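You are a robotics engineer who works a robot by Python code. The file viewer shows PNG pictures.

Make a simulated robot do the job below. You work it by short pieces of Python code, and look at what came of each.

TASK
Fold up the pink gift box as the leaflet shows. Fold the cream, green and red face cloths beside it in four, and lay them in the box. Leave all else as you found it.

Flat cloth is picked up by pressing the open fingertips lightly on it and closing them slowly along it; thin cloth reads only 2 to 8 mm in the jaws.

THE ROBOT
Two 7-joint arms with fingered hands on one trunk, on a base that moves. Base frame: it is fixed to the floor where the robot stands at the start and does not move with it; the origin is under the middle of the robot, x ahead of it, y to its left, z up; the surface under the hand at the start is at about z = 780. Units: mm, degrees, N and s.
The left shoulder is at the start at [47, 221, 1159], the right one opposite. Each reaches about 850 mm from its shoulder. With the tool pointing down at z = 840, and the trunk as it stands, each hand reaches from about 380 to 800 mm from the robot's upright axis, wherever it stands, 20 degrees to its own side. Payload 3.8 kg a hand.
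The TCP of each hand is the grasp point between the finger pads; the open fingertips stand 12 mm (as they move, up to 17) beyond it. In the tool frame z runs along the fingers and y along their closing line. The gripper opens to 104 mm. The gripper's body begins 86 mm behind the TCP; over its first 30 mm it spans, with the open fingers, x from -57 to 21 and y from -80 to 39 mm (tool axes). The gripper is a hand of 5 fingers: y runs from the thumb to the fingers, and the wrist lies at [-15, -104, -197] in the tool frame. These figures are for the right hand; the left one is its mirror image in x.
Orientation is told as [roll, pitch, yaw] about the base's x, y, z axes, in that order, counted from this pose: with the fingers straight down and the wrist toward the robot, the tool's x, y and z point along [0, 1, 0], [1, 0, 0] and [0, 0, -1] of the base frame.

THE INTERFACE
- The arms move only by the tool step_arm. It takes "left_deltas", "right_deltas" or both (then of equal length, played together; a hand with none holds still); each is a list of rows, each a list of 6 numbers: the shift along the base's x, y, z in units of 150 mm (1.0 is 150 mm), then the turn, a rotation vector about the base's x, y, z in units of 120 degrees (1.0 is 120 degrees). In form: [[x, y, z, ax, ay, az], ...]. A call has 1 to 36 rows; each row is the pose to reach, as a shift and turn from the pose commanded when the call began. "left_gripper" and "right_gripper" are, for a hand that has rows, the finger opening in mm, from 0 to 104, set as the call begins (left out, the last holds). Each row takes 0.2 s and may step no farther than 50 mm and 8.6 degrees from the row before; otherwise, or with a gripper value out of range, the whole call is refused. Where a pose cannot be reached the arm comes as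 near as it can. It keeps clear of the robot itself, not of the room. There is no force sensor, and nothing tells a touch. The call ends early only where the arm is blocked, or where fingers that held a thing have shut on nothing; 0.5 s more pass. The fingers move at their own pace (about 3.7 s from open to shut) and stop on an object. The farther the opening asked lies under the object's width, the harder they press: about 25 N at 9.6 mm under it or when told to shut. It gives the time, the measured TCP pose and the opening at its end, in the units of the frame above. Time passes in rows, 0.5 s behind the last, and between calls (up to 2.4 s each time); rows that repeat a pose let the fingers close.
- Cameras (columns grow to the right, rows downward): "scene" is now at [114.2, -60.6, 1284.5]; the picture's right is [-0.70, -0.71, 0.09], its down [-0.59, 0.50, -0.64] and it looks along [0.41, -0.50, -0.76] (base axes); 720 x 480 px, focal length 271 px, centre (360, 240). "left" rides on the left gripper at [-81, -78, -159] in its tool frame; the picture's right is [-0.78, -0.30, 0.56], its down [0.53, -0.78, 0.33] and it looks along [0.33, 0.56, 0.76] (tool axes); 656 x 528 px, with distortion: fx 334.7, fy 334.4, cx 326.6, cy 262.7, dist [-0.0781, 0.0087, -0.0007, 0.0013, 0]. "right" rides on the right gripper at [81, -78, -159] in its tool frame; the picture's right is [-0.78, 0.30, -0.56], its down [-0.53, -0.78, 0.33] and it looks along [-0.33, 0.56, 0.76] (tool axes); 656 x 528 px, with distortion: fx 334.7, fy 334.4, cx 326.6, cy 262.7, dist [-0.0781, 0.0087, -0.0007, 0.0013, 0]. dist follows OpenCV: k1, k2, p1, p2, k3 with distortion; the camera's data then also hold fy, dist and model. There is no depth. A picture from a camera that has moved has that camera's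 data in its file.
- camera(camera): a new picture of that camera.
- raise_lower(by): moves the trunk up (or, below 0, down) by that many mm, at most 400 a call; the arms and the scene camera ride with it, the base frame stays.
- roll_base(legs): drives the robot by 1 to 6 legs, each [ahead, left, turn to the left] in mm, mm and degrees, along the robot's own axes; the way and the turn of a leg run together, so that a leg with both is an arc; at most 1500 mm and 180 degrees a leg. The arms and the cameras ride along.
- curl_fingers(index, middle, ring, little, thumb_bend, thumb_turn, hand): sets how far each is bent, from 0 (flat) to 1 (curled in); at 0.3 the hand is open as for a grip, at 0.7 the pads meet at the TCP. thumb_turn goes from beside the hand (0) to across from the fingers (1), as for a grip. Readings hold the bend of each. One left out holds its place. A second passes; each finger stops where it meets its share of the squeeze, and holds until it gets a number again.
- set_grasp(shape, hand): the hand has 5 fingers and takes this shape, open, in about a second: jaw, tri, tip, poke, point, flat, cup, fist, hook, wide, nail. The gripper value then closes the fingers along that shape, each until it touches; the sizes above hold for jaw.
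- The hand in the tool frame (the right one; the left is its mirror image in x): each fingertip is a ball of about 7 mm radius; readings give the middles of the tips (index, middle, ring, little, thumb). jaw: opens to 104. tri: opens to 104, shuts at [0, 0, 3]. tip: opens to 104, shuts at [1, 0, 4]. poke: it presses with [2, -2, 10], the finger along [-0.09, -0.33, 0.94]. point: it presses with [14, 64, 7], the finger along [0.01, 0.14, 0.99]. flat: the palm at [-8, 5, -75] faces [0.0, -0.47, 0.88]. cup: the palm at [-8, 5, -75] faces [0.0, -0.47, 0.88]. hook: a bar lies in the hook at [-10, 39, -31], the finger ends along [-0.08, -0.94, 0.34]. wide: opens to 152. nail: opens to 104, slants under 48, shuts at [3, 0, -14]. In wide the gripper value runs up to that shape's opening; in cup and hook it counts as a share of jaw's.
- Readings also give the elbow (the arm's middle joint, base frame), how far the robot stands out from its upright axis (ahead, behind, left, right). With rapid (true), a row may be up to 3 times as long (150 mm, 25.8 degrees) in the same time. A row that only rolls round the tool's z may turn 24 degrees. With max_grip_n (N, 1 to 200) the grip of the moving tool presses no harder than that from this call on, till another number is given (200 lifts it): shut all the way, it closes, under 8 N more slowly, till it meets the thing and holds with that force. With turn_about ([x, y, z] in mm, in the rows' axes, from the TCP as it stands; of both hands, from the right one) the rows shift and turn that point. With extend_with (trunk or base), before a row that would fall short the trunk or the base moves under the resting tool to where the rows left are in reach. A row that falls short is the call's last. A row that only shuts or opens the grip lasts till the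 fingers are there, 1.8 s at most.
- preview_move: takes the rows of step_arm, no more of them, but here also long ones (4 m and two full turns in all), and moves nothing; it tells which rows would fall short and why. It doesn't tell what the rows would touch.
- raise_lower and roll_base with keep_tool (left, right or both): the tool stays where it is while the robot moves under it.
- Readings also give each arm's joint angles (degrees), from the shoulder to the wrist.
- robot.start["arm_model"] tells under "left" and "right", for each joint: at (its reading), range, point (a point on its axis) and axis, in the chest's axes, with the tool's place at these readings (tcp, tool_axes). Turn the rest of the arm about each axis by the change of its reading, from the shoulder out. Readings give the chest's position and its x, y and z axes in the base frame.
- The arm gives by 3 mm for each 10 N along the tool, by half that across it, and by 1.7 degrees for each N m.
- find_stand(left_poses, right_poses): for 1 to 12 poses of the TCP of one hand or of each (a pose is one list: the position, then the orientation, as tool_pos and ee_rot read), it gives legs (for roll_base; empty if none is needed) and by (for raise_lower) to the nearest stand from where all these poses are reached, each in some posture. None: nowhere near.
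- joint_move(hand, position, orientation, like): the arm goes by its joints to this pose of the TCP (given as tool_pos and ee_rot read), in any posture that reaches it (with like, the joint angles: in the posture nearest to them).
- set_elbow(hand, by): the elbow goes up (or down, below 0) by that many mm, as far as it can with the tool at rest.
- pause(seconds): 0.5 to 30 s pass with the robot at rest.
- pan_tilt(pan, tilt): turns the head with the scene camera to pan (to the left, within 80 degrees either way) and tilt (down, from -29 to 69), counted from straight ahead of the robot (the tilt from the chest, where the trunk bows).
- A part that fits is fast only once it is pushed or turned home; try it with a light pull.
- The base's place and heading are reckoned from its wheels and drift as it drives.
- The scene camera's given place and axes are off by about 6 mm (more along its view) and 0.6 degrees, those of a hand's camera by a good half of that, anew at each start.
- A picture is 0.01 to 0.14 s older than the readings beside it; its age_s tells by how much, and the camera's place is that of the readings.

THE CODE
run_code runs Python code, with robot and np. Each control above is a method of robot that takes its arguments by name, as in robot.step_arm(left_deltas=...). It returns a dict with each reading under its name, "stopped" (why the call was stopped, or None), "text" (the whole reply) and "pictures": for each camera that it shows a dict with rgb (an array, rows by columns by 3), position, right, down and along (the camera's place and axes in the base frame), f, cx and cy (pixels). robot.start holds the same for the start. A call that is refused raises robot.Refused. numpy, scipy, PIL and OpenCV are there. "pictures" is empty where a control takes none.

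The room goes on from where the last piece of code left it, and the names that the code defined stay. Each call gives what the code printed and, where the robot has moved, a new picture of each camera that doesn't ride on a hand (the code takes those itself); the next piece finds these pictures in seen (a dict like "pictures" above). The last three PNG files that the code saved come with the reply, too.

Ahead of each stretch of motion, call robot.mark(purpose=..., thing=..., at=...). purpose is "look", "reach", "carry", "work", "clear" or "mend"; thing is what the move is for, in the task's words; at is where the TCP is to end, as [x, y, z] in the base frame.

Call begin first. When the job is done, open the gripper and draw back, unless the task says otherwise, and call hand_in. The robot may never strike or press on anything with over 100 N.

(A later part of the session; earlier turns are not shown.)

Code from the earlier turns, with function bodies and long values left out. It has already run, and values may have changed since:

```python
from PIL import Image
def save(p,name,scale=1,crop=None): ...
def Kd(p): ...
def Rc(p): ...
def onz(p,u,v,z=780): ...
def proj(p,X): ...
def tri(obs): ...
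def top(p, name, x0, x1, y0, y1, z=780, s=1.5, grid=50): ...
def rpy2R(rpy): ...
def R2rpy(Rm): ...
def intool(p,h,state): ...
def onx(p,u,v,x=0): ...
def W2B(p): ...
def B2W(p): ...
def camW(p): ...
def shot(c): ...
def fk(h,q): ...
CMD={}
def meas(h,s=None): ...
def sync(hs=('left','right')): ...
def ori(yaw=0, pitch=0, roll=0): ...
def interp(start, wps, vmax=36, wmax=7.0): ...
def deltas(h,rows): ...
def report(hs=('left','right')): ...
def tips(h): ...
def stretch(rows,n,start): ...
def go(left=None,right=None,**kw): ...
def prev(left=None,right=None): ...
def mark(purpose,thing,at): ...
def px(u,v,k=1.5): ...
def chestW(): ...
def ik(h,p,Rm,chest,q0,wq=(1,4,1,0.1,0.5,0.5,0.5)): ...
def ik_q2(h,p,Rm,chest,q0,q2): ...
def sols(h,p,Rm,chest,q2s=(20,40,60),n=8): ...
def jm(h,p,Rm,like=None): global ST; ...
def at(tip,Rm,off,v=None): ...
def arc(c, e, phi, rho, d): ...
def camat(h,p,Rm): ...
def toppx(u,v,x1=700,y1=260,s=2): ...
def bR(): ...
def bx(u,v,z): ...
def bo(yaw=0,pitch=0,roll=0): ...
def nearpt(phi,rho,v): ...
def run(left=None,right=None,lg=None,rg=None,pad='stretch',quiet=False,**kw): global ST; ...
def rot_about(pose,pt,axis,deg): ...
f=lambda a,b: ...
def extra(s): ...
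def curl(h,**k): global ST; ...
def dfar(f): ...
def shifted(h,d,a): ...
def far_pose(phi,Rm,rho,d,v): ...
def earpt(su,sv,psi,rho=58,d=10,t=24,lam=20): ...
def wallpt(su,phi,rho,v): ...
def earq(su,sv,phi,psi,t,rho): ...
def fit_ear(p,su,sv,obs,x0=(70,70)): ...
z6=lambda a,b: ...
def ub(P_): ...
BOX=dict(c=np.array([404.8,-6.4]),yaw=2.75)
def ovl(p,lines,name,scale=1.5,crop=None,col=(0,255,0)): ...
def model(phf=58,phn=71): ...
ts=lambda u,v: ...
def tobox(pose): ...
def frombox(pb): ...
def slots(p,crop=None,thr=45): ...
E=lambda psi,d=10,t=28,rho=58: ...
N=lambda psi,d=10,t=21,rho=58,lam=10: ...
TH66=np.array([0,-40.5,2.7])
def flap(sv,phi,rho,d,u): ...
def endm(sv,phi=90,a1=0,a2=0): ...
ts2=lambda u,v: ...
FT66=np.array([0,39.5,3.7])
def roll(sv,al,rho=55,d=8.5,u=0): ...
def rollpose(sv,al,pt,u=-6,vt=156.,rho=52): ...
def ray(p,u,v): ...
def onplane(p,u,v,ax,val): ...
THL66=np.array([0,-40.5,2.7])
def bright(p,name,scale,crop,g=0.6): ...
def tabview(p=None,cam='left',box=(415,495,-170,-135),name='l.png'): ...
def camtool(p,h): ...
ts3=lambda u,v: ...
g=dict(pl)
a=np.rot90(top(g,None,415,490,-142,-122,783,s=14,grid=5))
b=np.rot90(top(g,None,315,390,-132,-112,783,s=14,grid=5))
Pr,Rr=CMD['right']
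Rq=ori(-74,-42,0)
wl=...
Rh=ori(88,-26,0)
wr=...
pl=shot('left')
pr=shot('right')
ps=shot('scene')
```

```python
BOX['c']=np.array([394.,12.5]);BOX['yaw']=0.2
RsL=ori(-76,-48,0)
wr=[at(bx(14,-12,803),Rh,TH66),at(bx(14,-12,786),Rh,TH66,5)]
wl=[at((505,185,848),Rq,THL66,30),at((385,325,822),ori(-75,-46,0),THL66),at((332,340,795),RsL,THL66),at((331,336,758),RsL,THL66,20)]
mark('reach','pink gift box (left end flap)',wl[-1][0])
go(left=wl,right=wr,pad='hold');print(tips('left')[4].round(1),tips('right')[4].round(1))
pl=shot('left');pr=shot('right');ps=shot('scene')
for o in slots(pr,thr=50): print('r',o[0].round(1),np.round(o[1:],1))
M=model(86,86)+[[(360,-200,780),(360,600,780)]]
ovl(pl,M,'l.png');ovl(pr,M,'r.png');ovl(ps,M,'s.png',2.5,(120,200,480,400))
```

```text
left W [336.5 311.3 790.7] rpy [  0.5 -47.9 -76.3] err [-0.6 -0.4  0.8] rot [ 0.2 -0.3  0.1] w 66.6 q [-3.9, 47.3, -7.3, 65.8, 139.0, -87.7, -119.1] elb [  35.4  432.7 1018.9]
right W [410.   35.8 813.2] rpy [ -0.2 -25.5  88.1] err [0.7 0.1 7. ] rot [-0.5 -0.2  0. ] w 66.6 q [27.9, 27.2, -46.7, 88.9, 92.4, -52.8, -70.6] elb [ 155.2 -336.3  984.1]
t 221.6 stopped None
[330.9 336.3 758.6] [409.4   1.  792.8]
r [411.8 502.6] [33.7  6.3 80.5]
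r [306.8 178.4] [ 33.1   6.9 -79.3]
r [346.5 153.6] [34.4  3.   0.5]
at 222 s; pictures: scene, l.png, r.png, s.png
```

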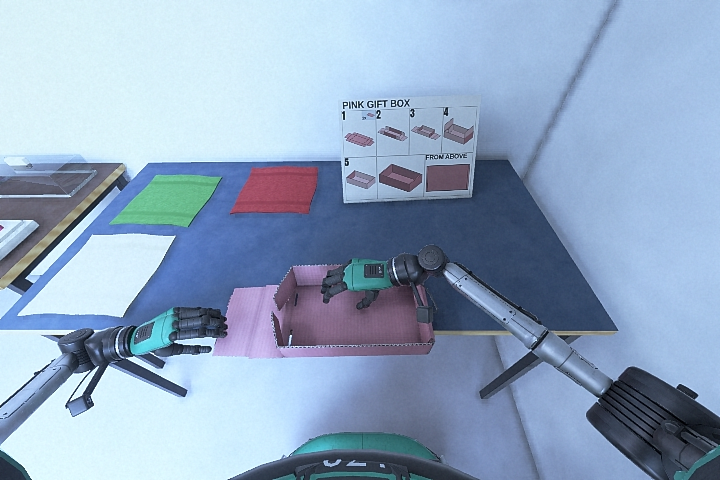

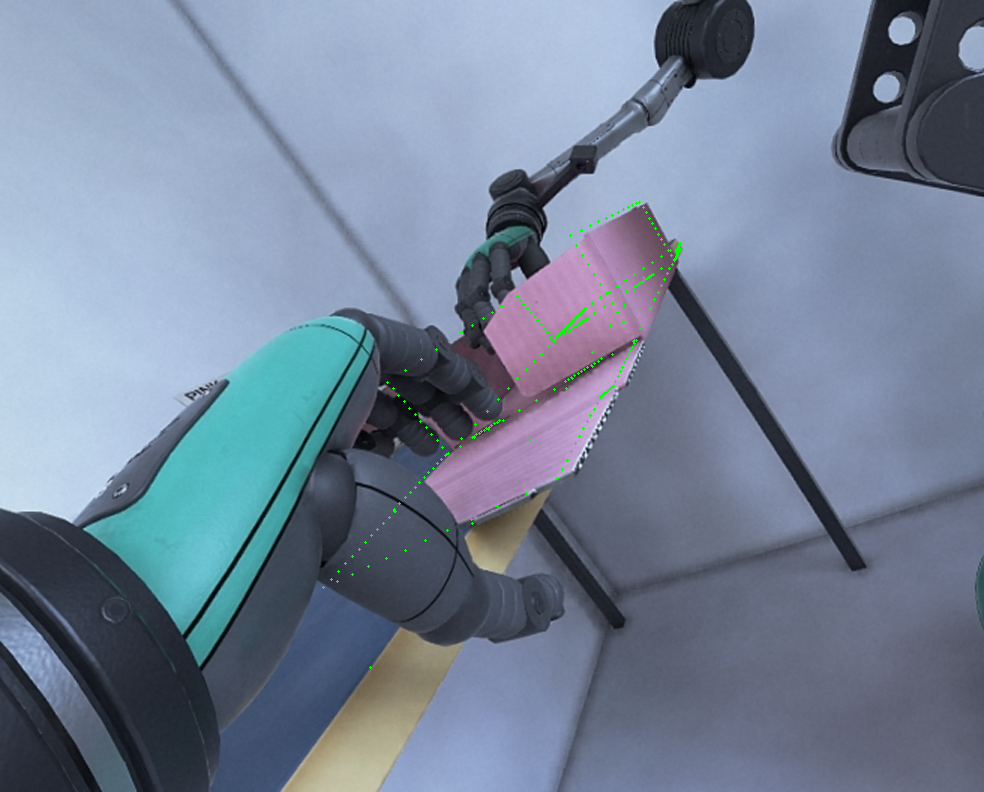

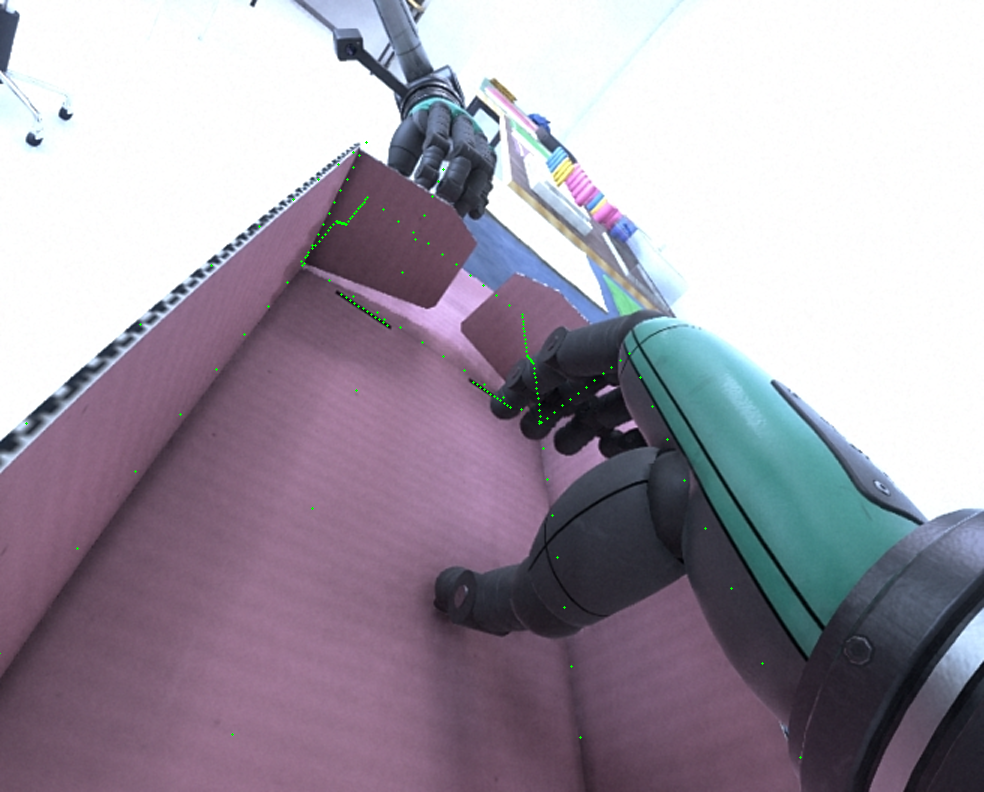

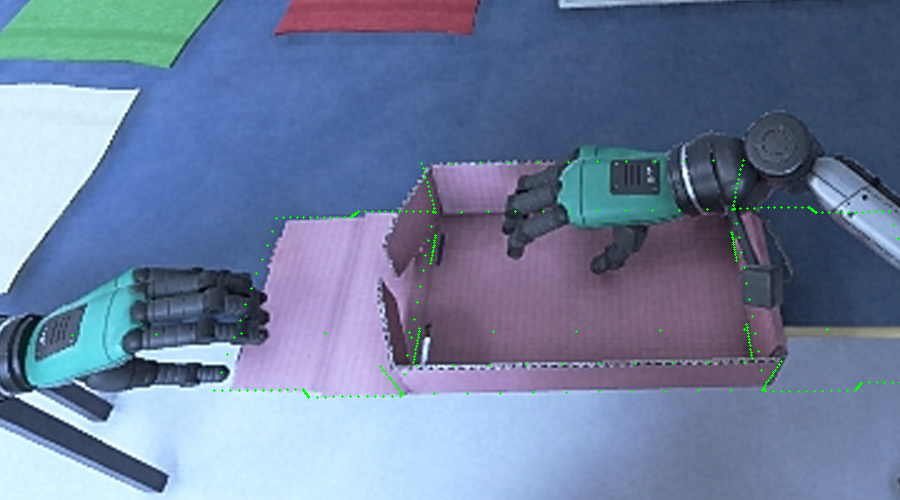

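```python
print(onz(pl,*px(577,471),782),onz(pl,*px(641,341),783))
w=[at(flap(1,0,133,23,-63),RsL,THL66,20)]
for phi,d,u in ((5,15,-63),(11,13,-63),(17,13,-58),(24,12,-45),(31,12,-28)):
    w.append(at(flap(1,phi,133,d,u),RsL,THL66,22))
for phi,rho,d,u,pt,yw in ((40,131,11,-12,-47,78),(50,129,10,0,-46,80),(60,127,10,6,-45,82),(70,125,9,8,-44,84),(80,124,9,8,-43,86),(87,124,9,8,-42,87),(93,124,9,8,-42,87)):
    w.append(at(flap(1,phi,rho,d,u),ori(-yw,pt,0),THL66,30))
mark('work','pink gift box (left end flap)',w[-1][0])
go(left=w);report(['right']);print(tips('left').round(0))
pl=shot('left');pr=shot('right');ps=shot('scene')
for o in slots(pr,thr=45): print('r',o[0].round(1),np.round(o[1:],1))
M=model(86,86)[:1]+endm(1,88,6,6)
ovl(pl,M,'l.png');ovl(pr,M,'r.png');ovl(ps,M,'s.png',2.5,(120,200,480,400))
```

```text
[302.9 311.5 782. ] [299.5 173.  783. ]
left W [403.2 135.2 935.7] rpy [  0.6 -41.9 -87.3] err [0.2 0.4 0.3] rot [ 0.1 -0.4  0.1] w 63.2 q [13.1, 50.2, -20.1, 99.3, 128.2, -66.8, -86.1] elb [  91.4  437.8 1034. ]
t 225.3 stopped None
right W [409.9  36.3 813.1] rpy [ -0.2 -25.6  88.1] err [0.7 0.5 6.9] rot [-0.4 -0.2  0. ] w 65.7 q [27.9, 27.2, -46.7, 88.9, 92.5, -52.8, -70.7] elb [ 155.2 -336.3  984.1]
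t 225.3 stopped None
[[399. 102. 959.]
 [415. 103. 959.]
 [433. 107. 962.]
 [446. 114. 973.]
 [402. 164. 907.]]
r [945.1 129.6] [34.1  4.9 25.6]
r [724.7  23.6] [30.4  4.6 17.8]
at 225 s; pictures: scene, l.png, r.png, s.png
```

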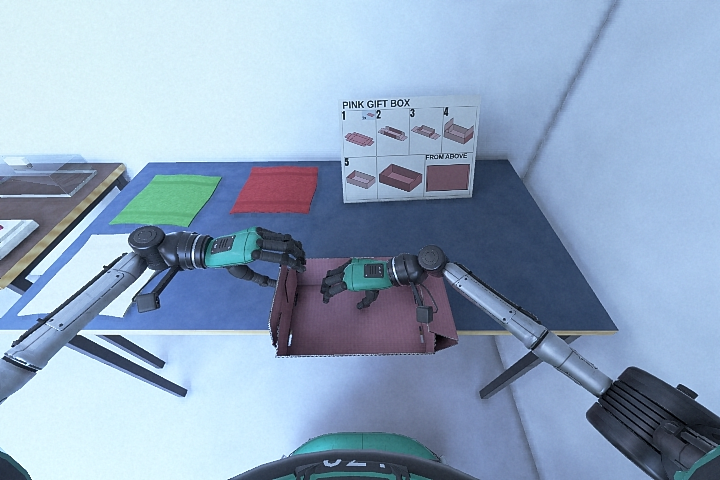

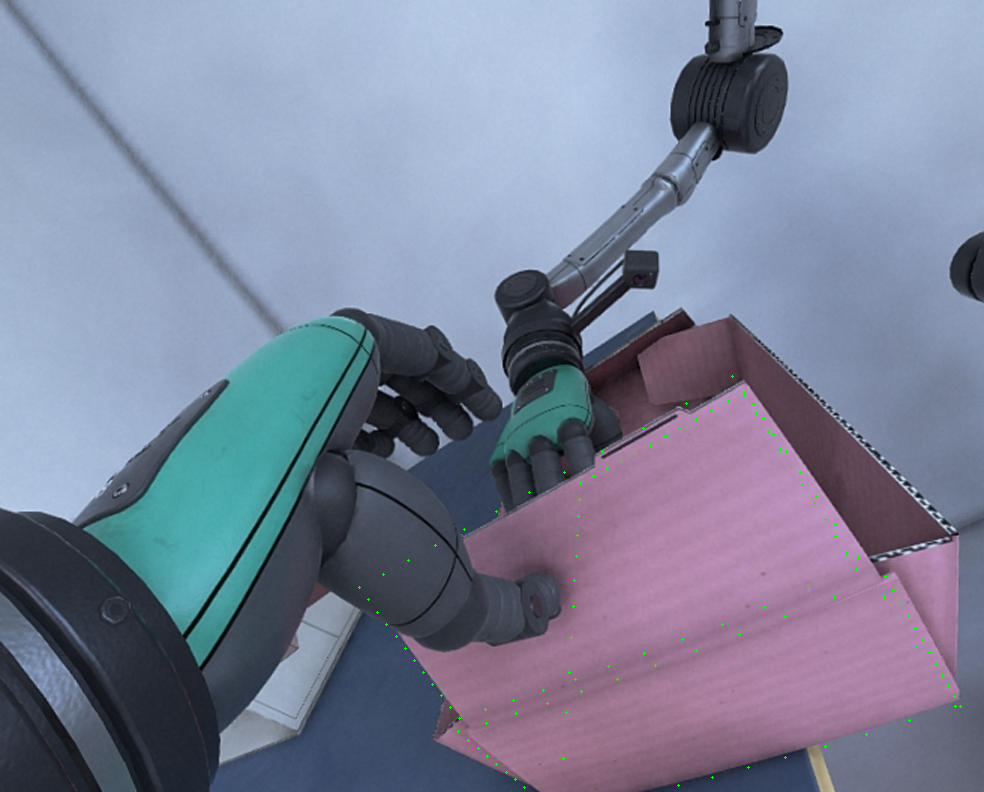

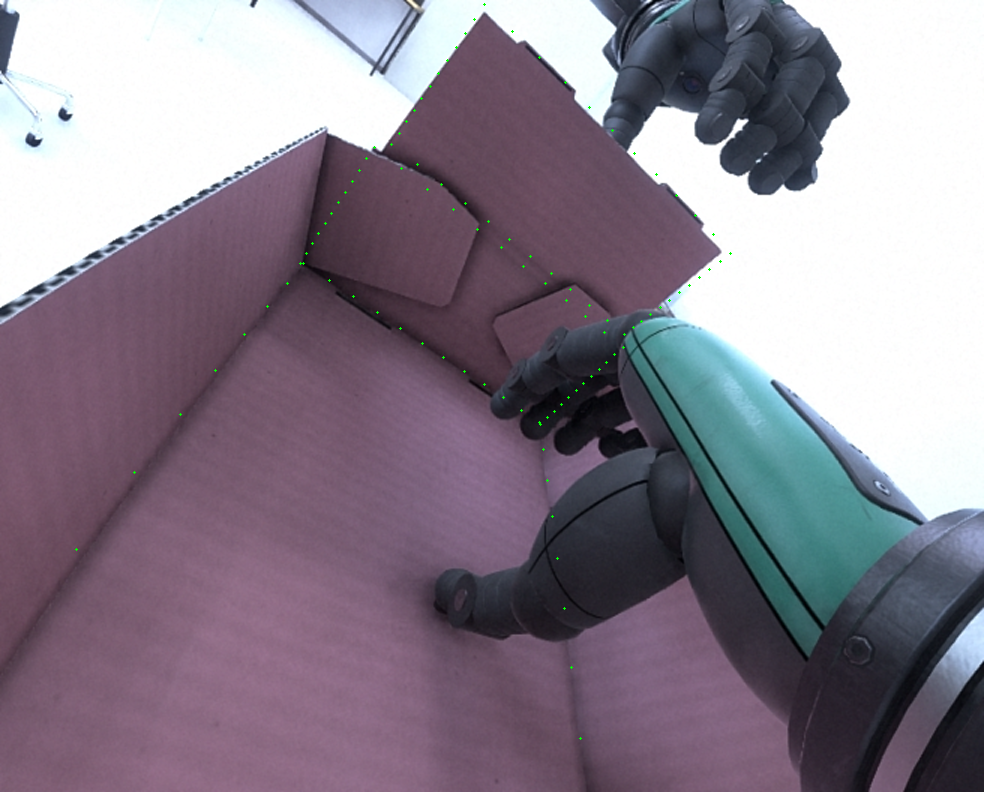

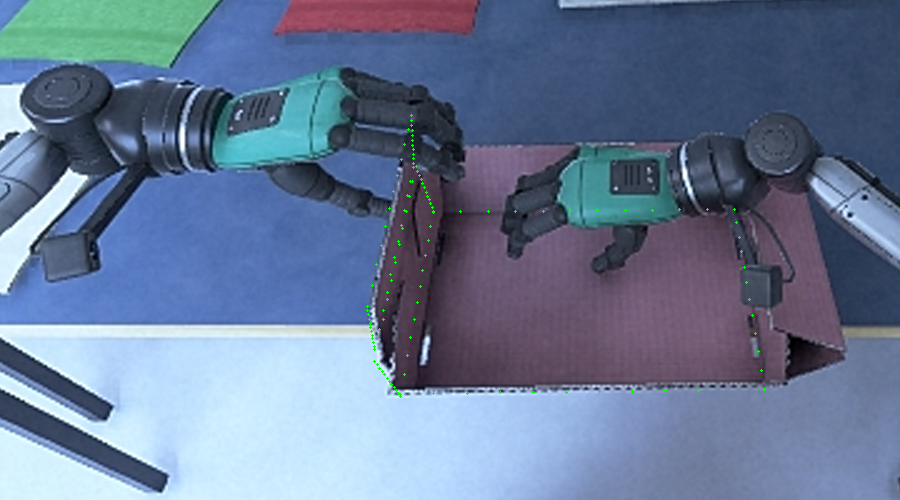

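```python
def avg(cam,n=5):
    L=[shot(cam) for _ in range(n)];p=dict(L[0]);p['rgb']=np.mean([q['rgb'] for q in L],0).round().astype(np.uint8);return p
pl=avg('left');pr=avg('right');ps=avg('scene')
save(pl,'l.png',11,(385,255,475,320));bright(pr,'r.png',8,(335,15,485,160));bright(ps,'s.png',7,(390,240,480,370))
```

```text
at 225 s; pictures: l.png, r.png, s.png
```

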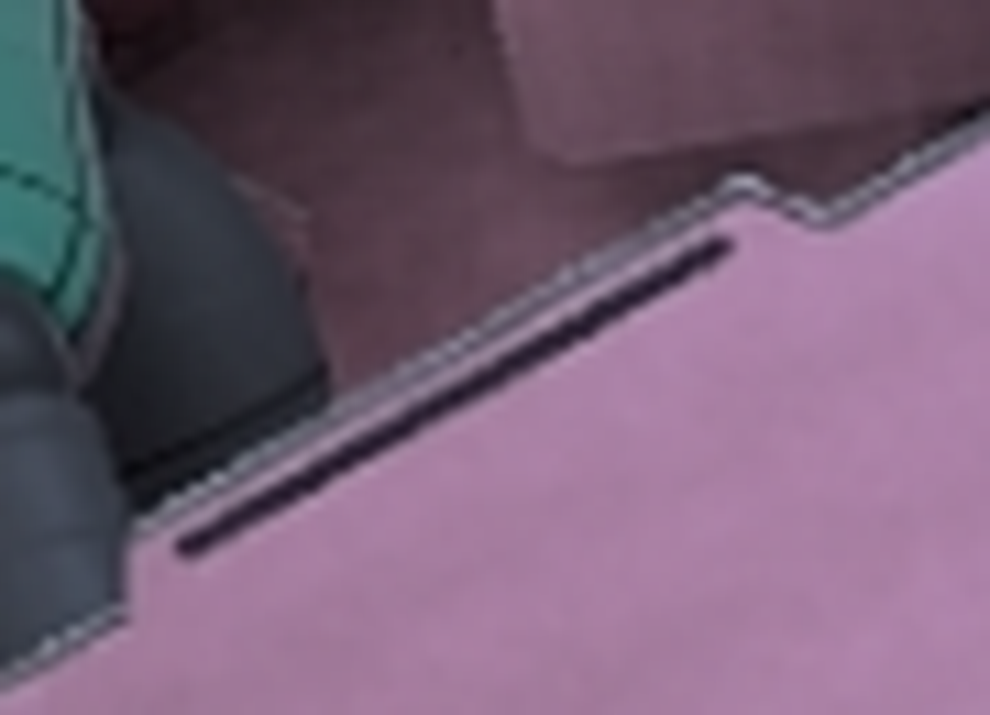

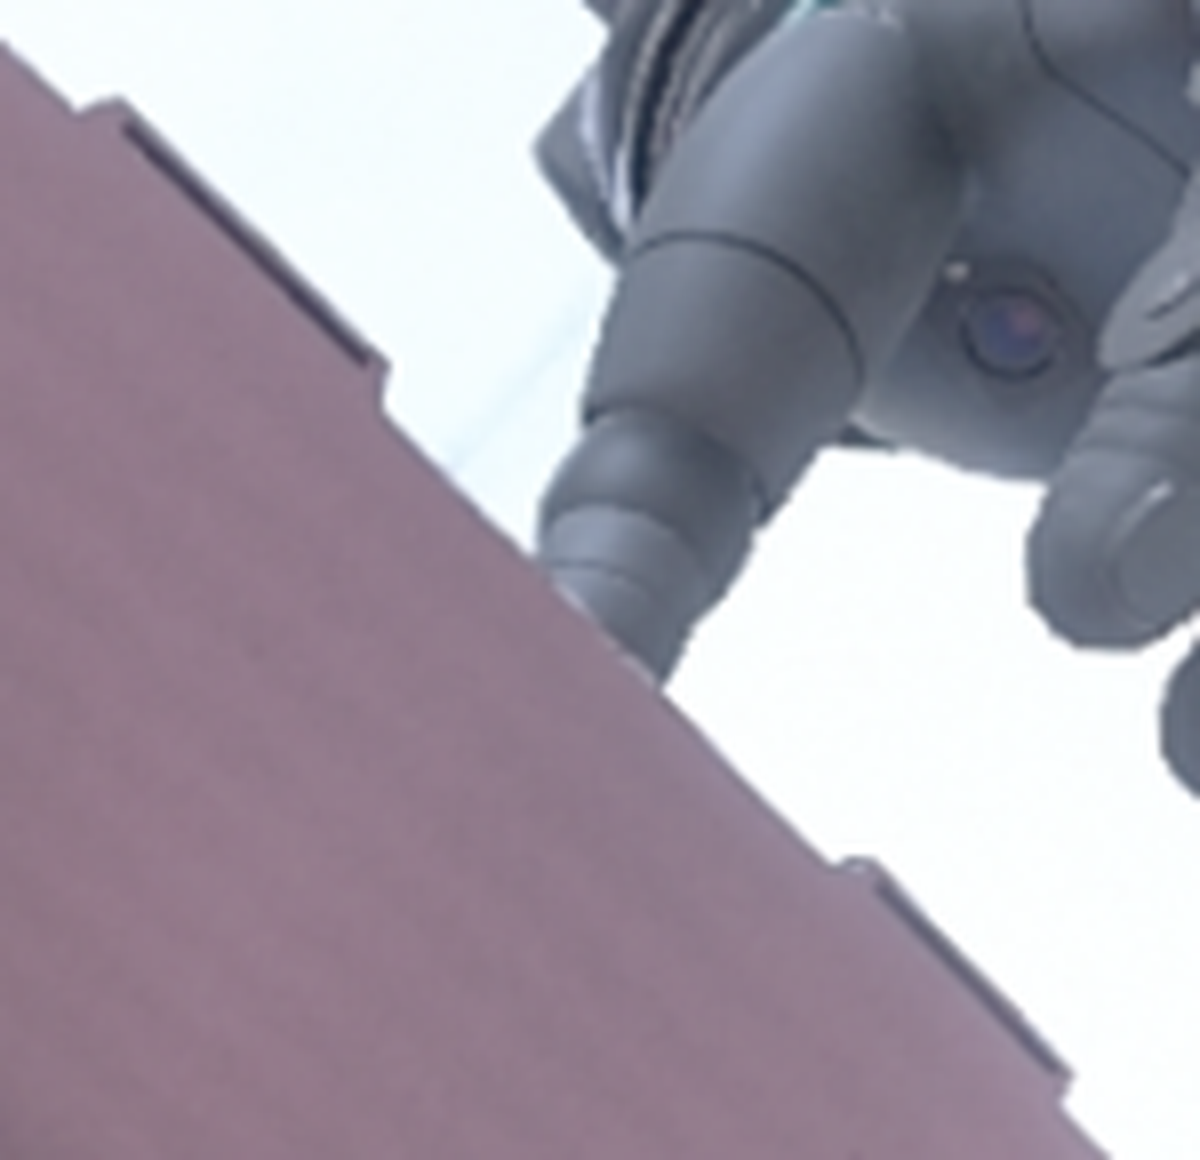

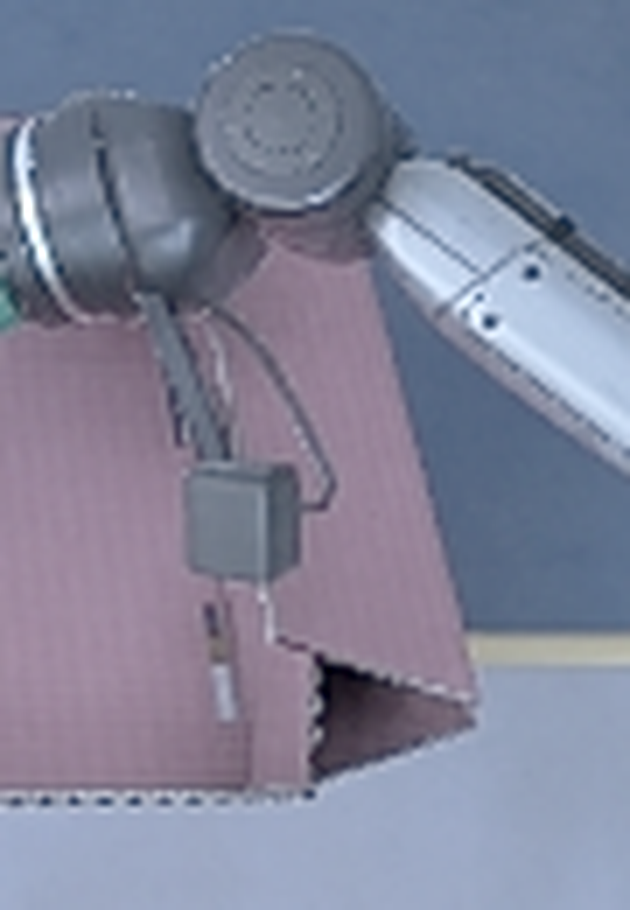

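```python
tsL=lambda u,v:(120+(u+.5)/2.5-.5,200+(v+.5)/2.5-.5)
def TB(*obs):
    q=tri(list(obs));return (ub(q[0])+[0,0,783]).round(1),np.round(q[1],1)
print('near top L',TB((pl,*px(957,537)),(pr,*px(326,128))))
print('near bottom L',TB((pl,*px(957,695)),(pr,*px(305,264))))
print('flap tip near',TB((pl,*px(744,381)),(pr,*px(485,13))))
print('outer top near',TB((pl,*px(893,573)),(pr,*px(378,148))))
print('far top L',onplane(pl,*px(436,740),1,146.5).round(1))
for q in [(577,287),(495,315)]: print('far ear',onplane(pr,*px(*q),1,143.5).round(1))
for q in [(443,184),(480,226),(447,306)]: print('near ear',onplane(pr,*px(*q),1,143.5).round(1))
cs2=lambda u,v:(390+(u+.5)/7-.5,240+(v+.5)/7-.5)
print('R top hinge near',TB((pl,*px(683,308)),(ps,*cs2(478,715))))
print('R inner tip near',TB((pl,*px(693,325)),(ps,*cs2(275,638))),TB((pl,*px(655,313)),(ps,*cs2(478,715))))
print('R wall top corner',TB((pl,*px(731,316)),(ps,*cs2(312,795))))
save(pl,'l.png',6,(380,190,510,290))
```

```text
near top L (array([-110.7,  143.6,  851.1]), array([1.3, 1.3]))
near bottom L (array([-87.2, 145.6, 784.4]), array([1.9, 1.9]))
flap tip near (array([-82. , 141.4, 931.6]), array([2., 2.]))
outer top near (array([-88.2, 151.5, 856.6]), array([2.1, 2.1]))
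far top L [108.1 146.5 850.5]
far ear [ 36.5 143.5 867.2]
far ear [ 12.8 143.5 825.9]
near ear [-51.9 143.5 864.3]
near ear [-25.  143.5 859.6]
near ear [-11.4 143.5 813.3]
R top hinge near (array([ -86.4, -192.9,  862.2]), array([3.6, 3.6]))
R inner tip near (array([ -76.5, -141. ,  864.5]), array([6., 6.])) (array([ -75.2, -193.1,  868. ]), array([16.1, 16.1]))
R wall top corner (array([-108.2, -147.8,  849.6]), array([2.5, 2.5]))
at 225 s; pictures: l.png
```

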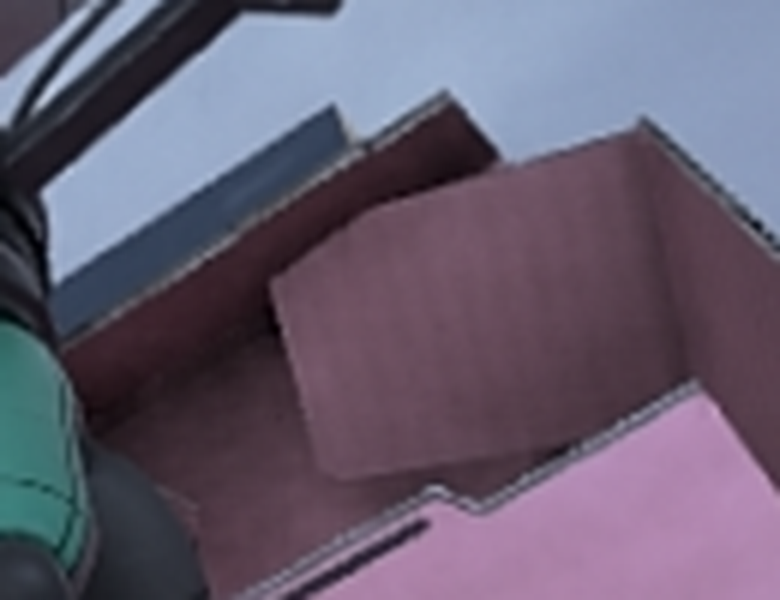

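```python
BOX['c']=np.array([393.,12.]);BOX['yaw']=0.3
THC=np.array([0,-8,3.])
RfL=bo(-90,-46,0)
wl=[at(bx(8,215,897),bo(-89,-44,0),THL66,30),at(bx(4,328,874),RfL,THL66),at(bx(0,282,898),bo(-90,-43,0),FT66),at(bx(0,279,862),bo(-90,-42,0),FT66)]
Rh2=bo(89,-22,0)
Pr,Rr=CMD['right']
rowsL=interp(CMD['left'],wl)
rowsR=interp(CMD['right'],[(Pr+[0,0,14],Rr,7),at(bx(14,-12,802),Rh2,THC,5)])
rowsR+=interp(rowsR[-1],[at(bx(14,-12,799),Rh2,THC,1),at(bx(14,-12,786),Rh2,THC,5)])
print(len(rowsL),len(rowsR))
mark('reach','pink gift box (left inner wall)',wl[-1][0])
run(left=rowsL,right=rowsR,rg=0,max_grip_n=20)
print(tips('left').round(0),tips('right').round(0))
pl=shot('left');pr=shot('right');ps=shot('scene')
for o in slots(pr,thr=45): print('r',o[0].round(1),np.round(o[1:],1))
M=model(70,71)[:1]+endm(1,40,1,1)
ovl(pl,M,'l.png');ovl(pr,M,'r.png');ovl(ps,M,'s.png',2.5,(120,200,480,400))
```

```text
9 15
left W [391.9 322.7 838.3] rpy [  0.4 -42.  -90. ] err [ 0.6 -0.2 -0. ] rot [ 0.  -0.3 -0. ] w 66.2 q [20.6, 49.4, -20.4, 56.1, 130.9, -98.8, -112.4] elb [ 116.4  435.5 1041. ]
right W [407.6   7.3 794. ] rpy [ -0.2 -22.2  89.5] err [0.4 1.  2.2] rot [ 0.2 -0.2  0.1] w 0.0 q [27.5, 29.5, -46.6, 87.8, 92.4, -55.2, -72.8] elb [ 151.3 -347.4  988. ]
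t 228.9 stopped None
[[386. 290. 862.]
 [403. 289. 862.]
 [420. 293. 865.]
 [434. 299. 876.]
 [393. 351. 809.]] [[403.  14. 791.]
 [418.  10. 792.]
 [436.  11. 796.]
 [450.   8. 807.]
 [409.   6. 793.]]
r [346.7  80.2] [34.7  3.7 -0.8]
r [563.5 306. ] [39.6  3.6 67.5]
at 229 s; pictures: scene, l.png, r.png, s.png
```

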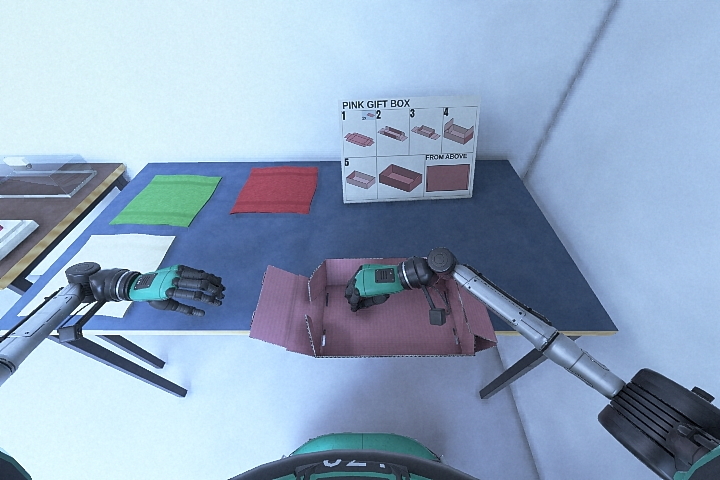

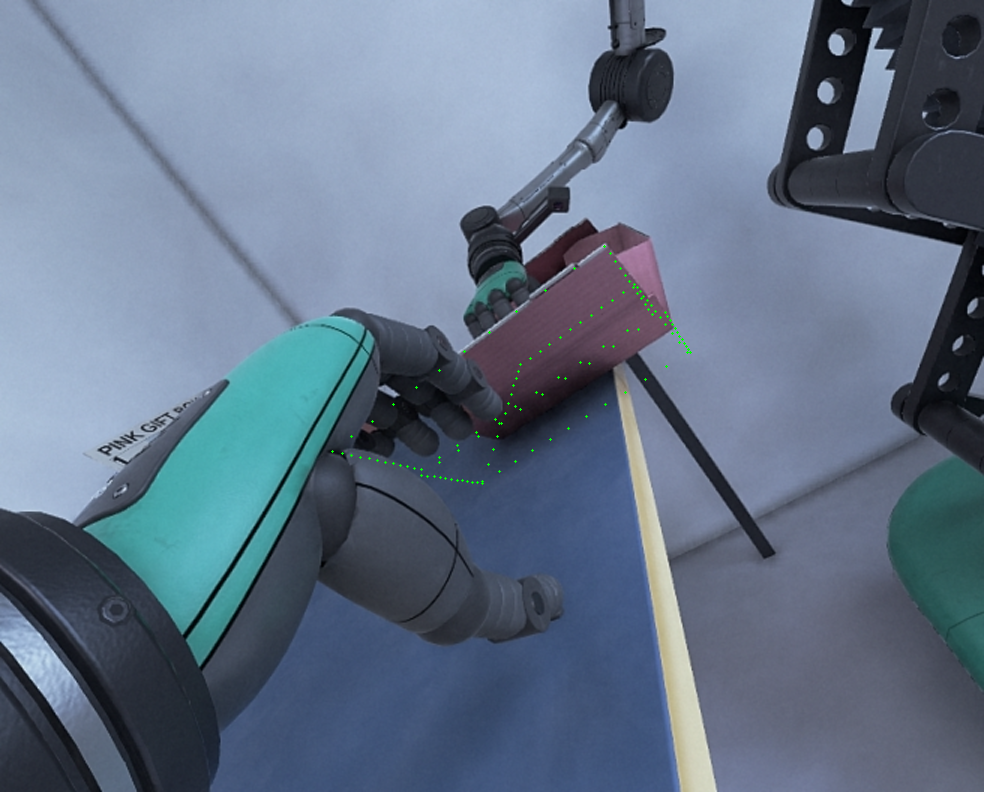

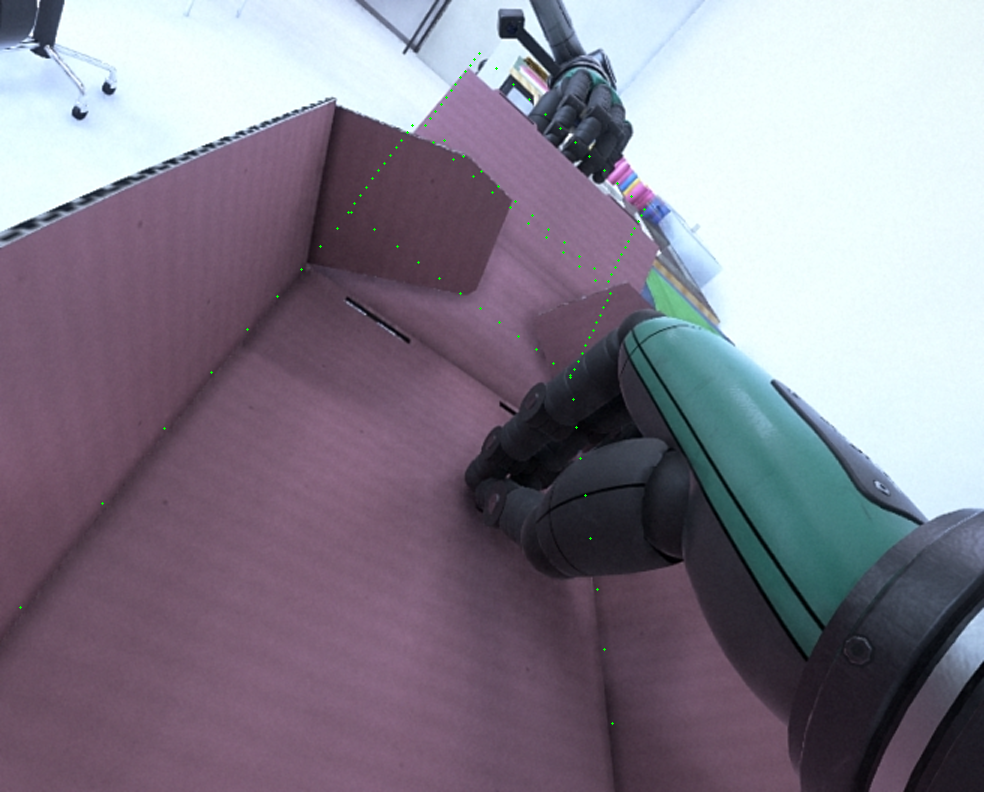

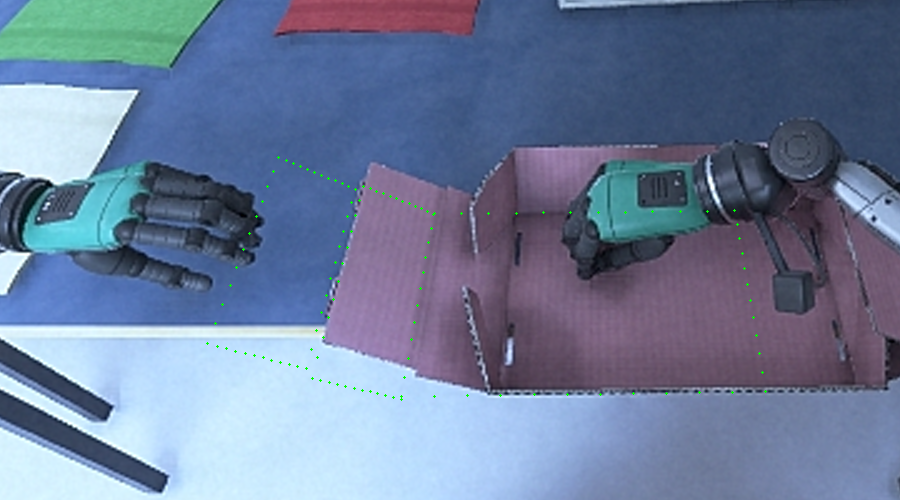

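```python
BOX['c']=np.array([392.5,-61.8]);BOX['yaw']=-0.3
print(TB((pl,*px(605,245)),(pr,*px(468,70))),TB((pl,*px(672,328)),(pr,*px(308,264))))
Pr,Rr=CMD['right']
THC2=np.array([0,-2,3.])
wr=[(Pr+[0,0,20],Rr),at(bx(10,-5,806),Rh2,THC2),at(bx(10,-5,784),Rh2,THC2,8)]
wl=[at(bx(0,279,862),bo(-90,-42,0),FT66,18)]
mark('mend','pink gift box (steady it again after it slid)',wr[-1][0])
go(left=wl,right=wr);print(tips('right').round(0))
pl=shot('left');pr=shot('right');ps=shot('scene')
for o in slots(pr,thr=45): print('r',o[0].round(1),np.round(o[1:],1))
M=model(70,71)[:1]+endm(1,40,1,1)
ovl(pl,M,'l.png');ovl(pr,M,'r.png')
```

```text
(array([-83. , 275.1, 875.8]), array([1.7, 1.7])) (array([-88. , 151.1, 780.7]), array([1.6, 1.6]))
left W [394.5 249.2 838.1] rpy [  0.3 -41.9 -90.4] err [ 0.4  0.2 -0.2] rot [ 0.1 -0.2  0.1] w 66.2 q [15.3, 47.1, -19.7, 70.1, 129.5, -88.5, -106.6] elb [ 101.3  427.3 1026. ]
right W [403.4 -64.6 793.1] rpy [ -0.5 -21.9  89.6] err [0.9 1.5 5.6] rot [-0.1 -0.5  0.1] w 0.0 q [24.0, 38.0, -41.8, 89.9, 99.8, -58.5, -79.7] elb [ 130.7 -386.7 1001.9]
t 231.0 stopped None
[[396. -61. 790.]
 [414. -62. 791.]
 [432. -61. 795.]
 [445. -64. 806.]
 [404. -64. 795.]]
r [346.8  80.4] [34.3  2.9  0.2]
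r [557.1 230.5] [39.   4.6 68.9]
r [437.8  80.1] [32.4  2.6 -0.1]
at 231 s; pictures: scene, l.png, r.png
```

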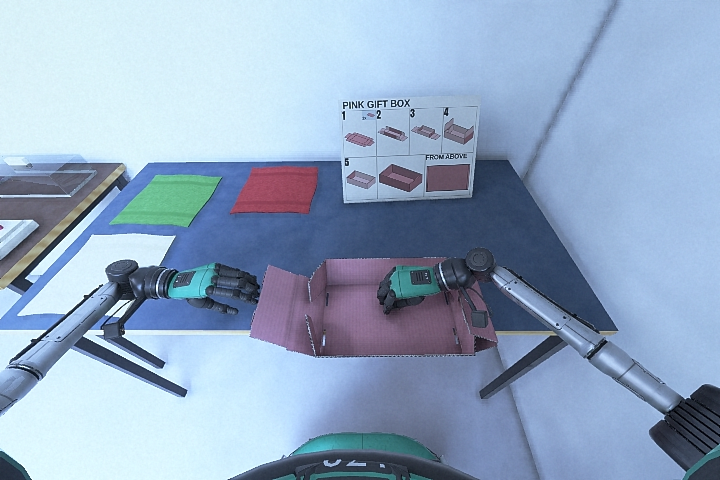

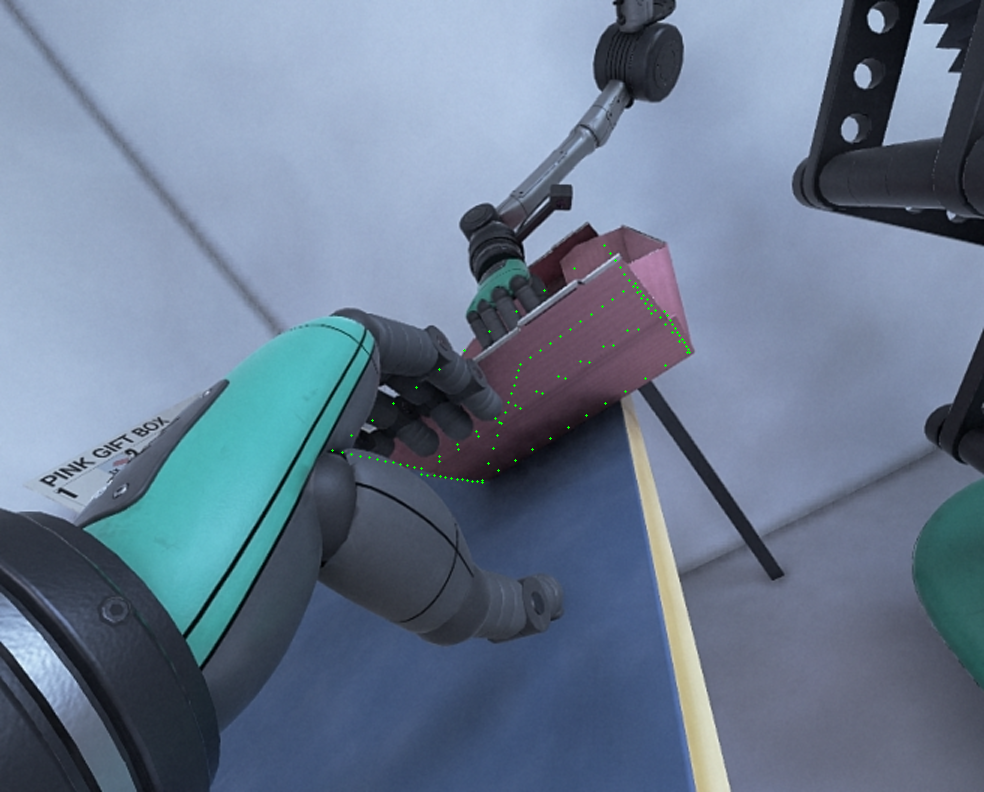

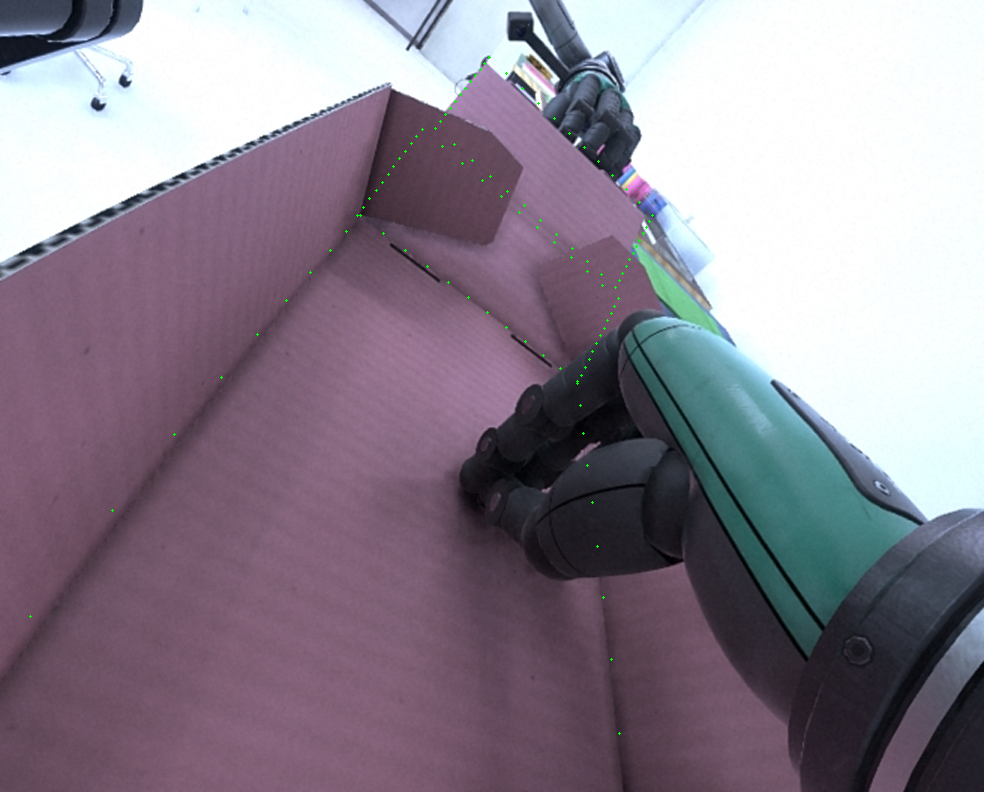

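```python
BOX['c']=np.array([392.3,-61.8]);BOX['yaw']=0.0
w=[at(flap(1,37,136,13,0),bo(-90,-42,0),FT66,14)]
w+=[at(flap(1,phi,rho,d,-4),bo(-90,pt,0),FT66,30) for phi,rho,d,pt in ((48,135,11,-42),(59,133,10,-42),(70,132,9,-42),(80,131,9,-41),(88,130,9,-40))]
w+=[at(roll(1,al,57,u=u),bo(-90,pt,0),FT66,16) for al,u,pt in ((15,-6,-39),(30,-8,-38),(45,-11,-37),(60,-14,-35),(75,-17,-33),(90,-20,-31))]
mark('work','pink gift box (left inner wall)',w[-1][0])
go(left=w);report(['right']);print(np.array([ub(t)+[0,0,783] for t in tips('left')]).round(0))
pl=shot('left');pr=shot('right');ps=shot('scene')
for o in slots(pr,thr=40): print('r',o[0].round(1),np.round(o[1:],1))
M=model(70,71)[:1]+endm(1,90,60,30)
ovl(pl,M,'l.png');ovl(pr,M,'r.png');ovl(ps,M,'s.png',3,(220,220,520,380))
```

```text
left W [374.4  62.9 856.8] rpy [  0.9 -32.4 -90. ] err [2.1 1.4 8.5] rot [-1.4 -0.8  0.5] w 69.5 q [15.2, 44.0, -33.1, 101.3, 110.7, -58.2, -82.0] elb [ 101.4  411.7 1011. ]
t 234.3 stopped None
right W [402.8 -63.9 793.3] rpy [ -0.6 -22.3  89.6] err [0.3 2.2 5.8] rot [ 0.3 -0.6  0.1] w 0.7 q [23.8, 37.9, -41.5, 89.4, 100.4, -58.7, -80.4] elb [ 130.3 -385.8 1001.8]
t 234.3 stopped None
[[-24.  87. 875.]
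 [ -6.  87. 877.]
 [ 10.  91. 878.]
 [ 24.  95. 890.]
 [-17. 157. 832.]]
r [597.6 -52.6] [25.6  7.7 38.4]
r [ 654.7 -111.5] [24.3  4.2 22.6]
at 234 s; pictures: scene, l.png, r.png, s.png
```

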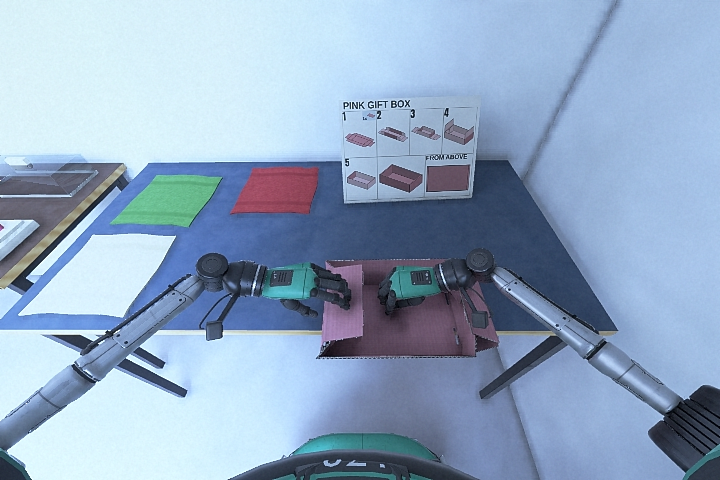

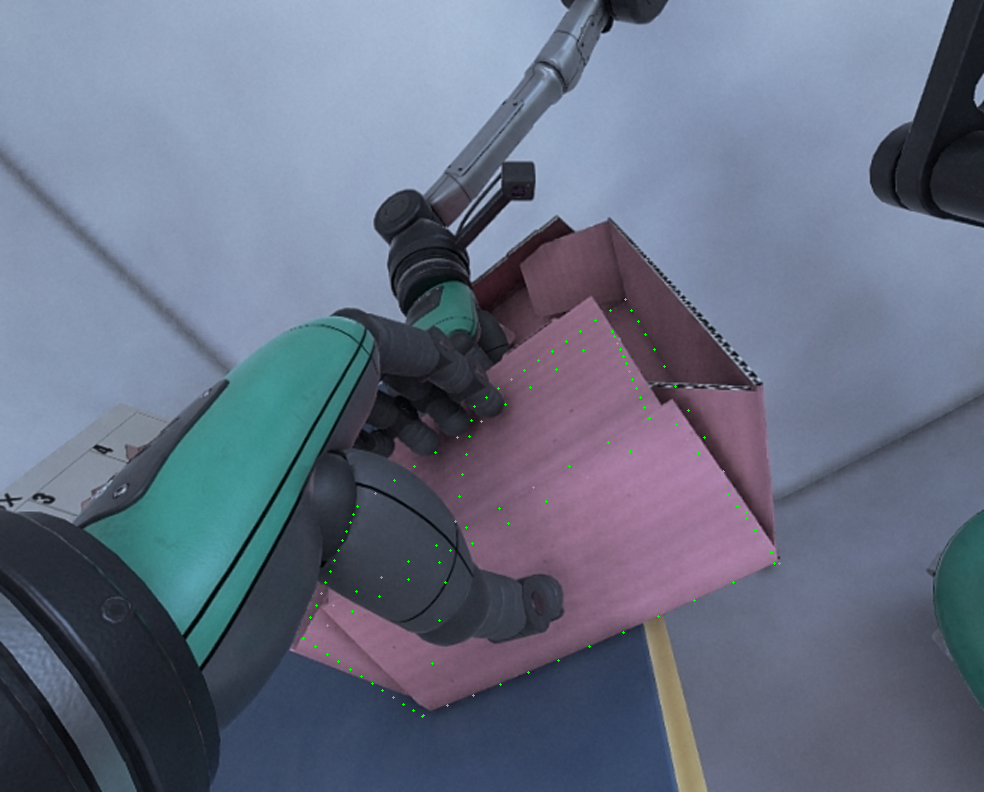

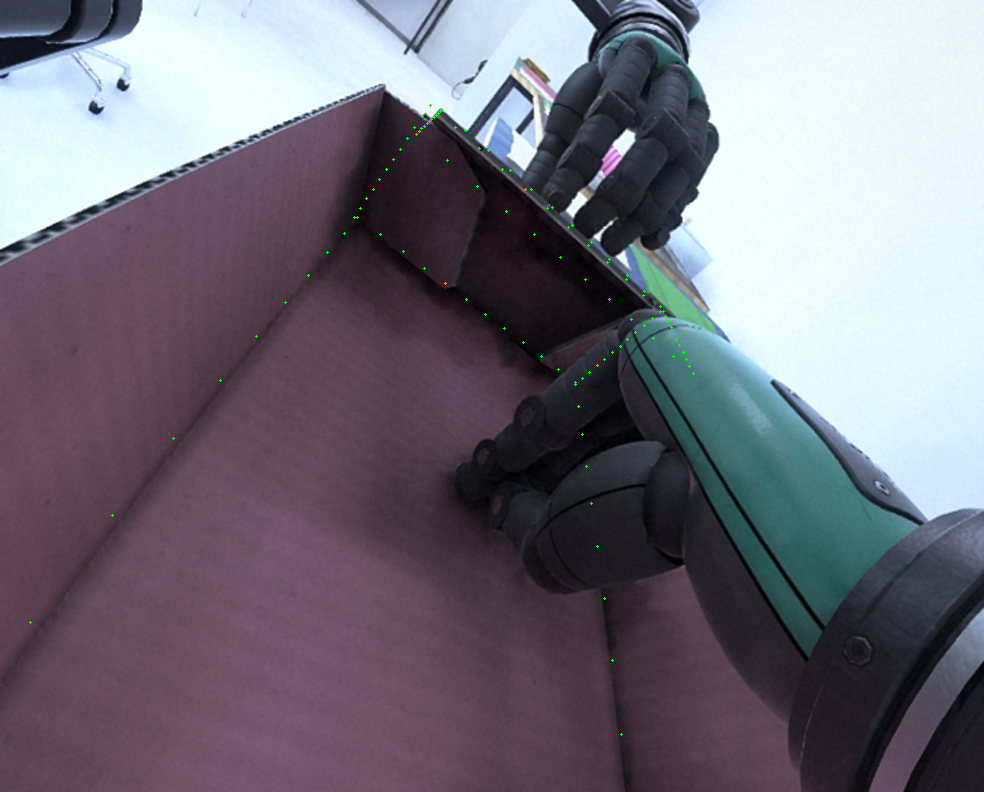

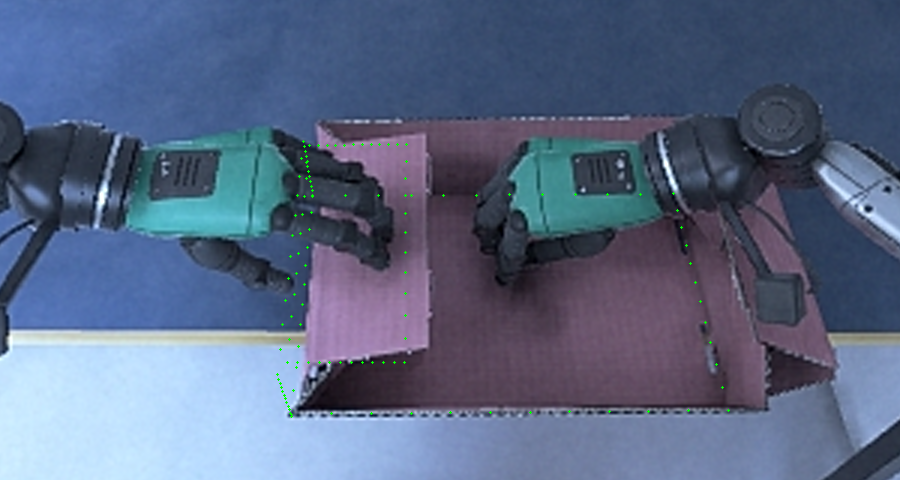

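```python
print('far top L',onplane(pl,*px(291,650),1,146.5).round(1),'near',TB((pl,*px(763,383)),(pr,*px(383,87))))
Pl,Rl=CMD['left'];Pr,Rr=CMD['right']
Pp=wallpt(1,71,46,-50)+np.array([2,0,4.])
Rw=bo(6,0,0)
wr=[(Pr+[0,0,30],Rr),(bx(45,-28,880),bo(62,-18,0)),(Pp+[0,0,52],bo(14,-3,0)),(Pp,Rw,18)]
prev(right=wr)
mark('mend','pink gift box (hold far long wall upright)',Pp)
go(left=[(Pl+[0,0,5],Rl)],right=wr,rg=48,pad='hold')
go(right=[(Pp,Rw)]*7,rg=0,max_grip_n=14);print(np.array([ub(t)+[0,0,783] for t in tips('right')]).round(0))
pl=shot('left');pr=shot('right');ps=shot('scene')
M=model(70,71)[:1]+endm(1,90,60,30)
ovl(pl,M,'l.png');ovl(pr,M,'r.png')
```

```text
far top L [102.5 146.5 852.2] near (array([-112.6,  144. ,  849.3]), array([2.1, 2.1]))
every row is in reach
right fingertips at the last pose, as now bent (base frame): [[440.0, -249.0, 828.0], [435.0, -269.0, 829.0], [436.0, -286.0, 831.0], [435.0, -300.0, 843.0], [439.0, -259.0, 836.0]]
left W [373.9  60.1 858.3] rpy [  0.7 -31.8 -90.3] err [ 1.6 -1.4  5. ] rot [-0.8 -0.6  0.1] w 66.8 q [15.6, 44.1, -33.4, 102.0, 110.0, -58.3, -80.9] elb [ 102.2  411.9 1011.1]
right W [ 495.2 -110.8  830.2] rpy [ 0.2 -0.1  6.2] err [-0.6  1.   0.2] rot [ 0.2 -0.1  0.2] w 47.8 q [24.7, 28.8, -39.8, 105.7, 13.8, -71.9, 37.9] elb [ 142.4 -346.   983.2]
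t 238.0 stopped None
right W [ 494.7 -110.8  830.4] rpy [0.3 0.  6.4] err [-1.   1.   0.4] rot [0.3 0.  0.4] w 2.2 q [24.7, 28.9, -39.8, 105.8, 14.0, -71.9, 37.7] elb [ 142.  -347.3  983. ]
t 241.0 stopped None
[[105. -41. 828.]
 [106. -60. 827.]
 [107. -77. 830.]
 [112. -92. 843.]
 [ 91. -49. 829.]]
at 241 s; pictures: scene, l.png, r.png
```

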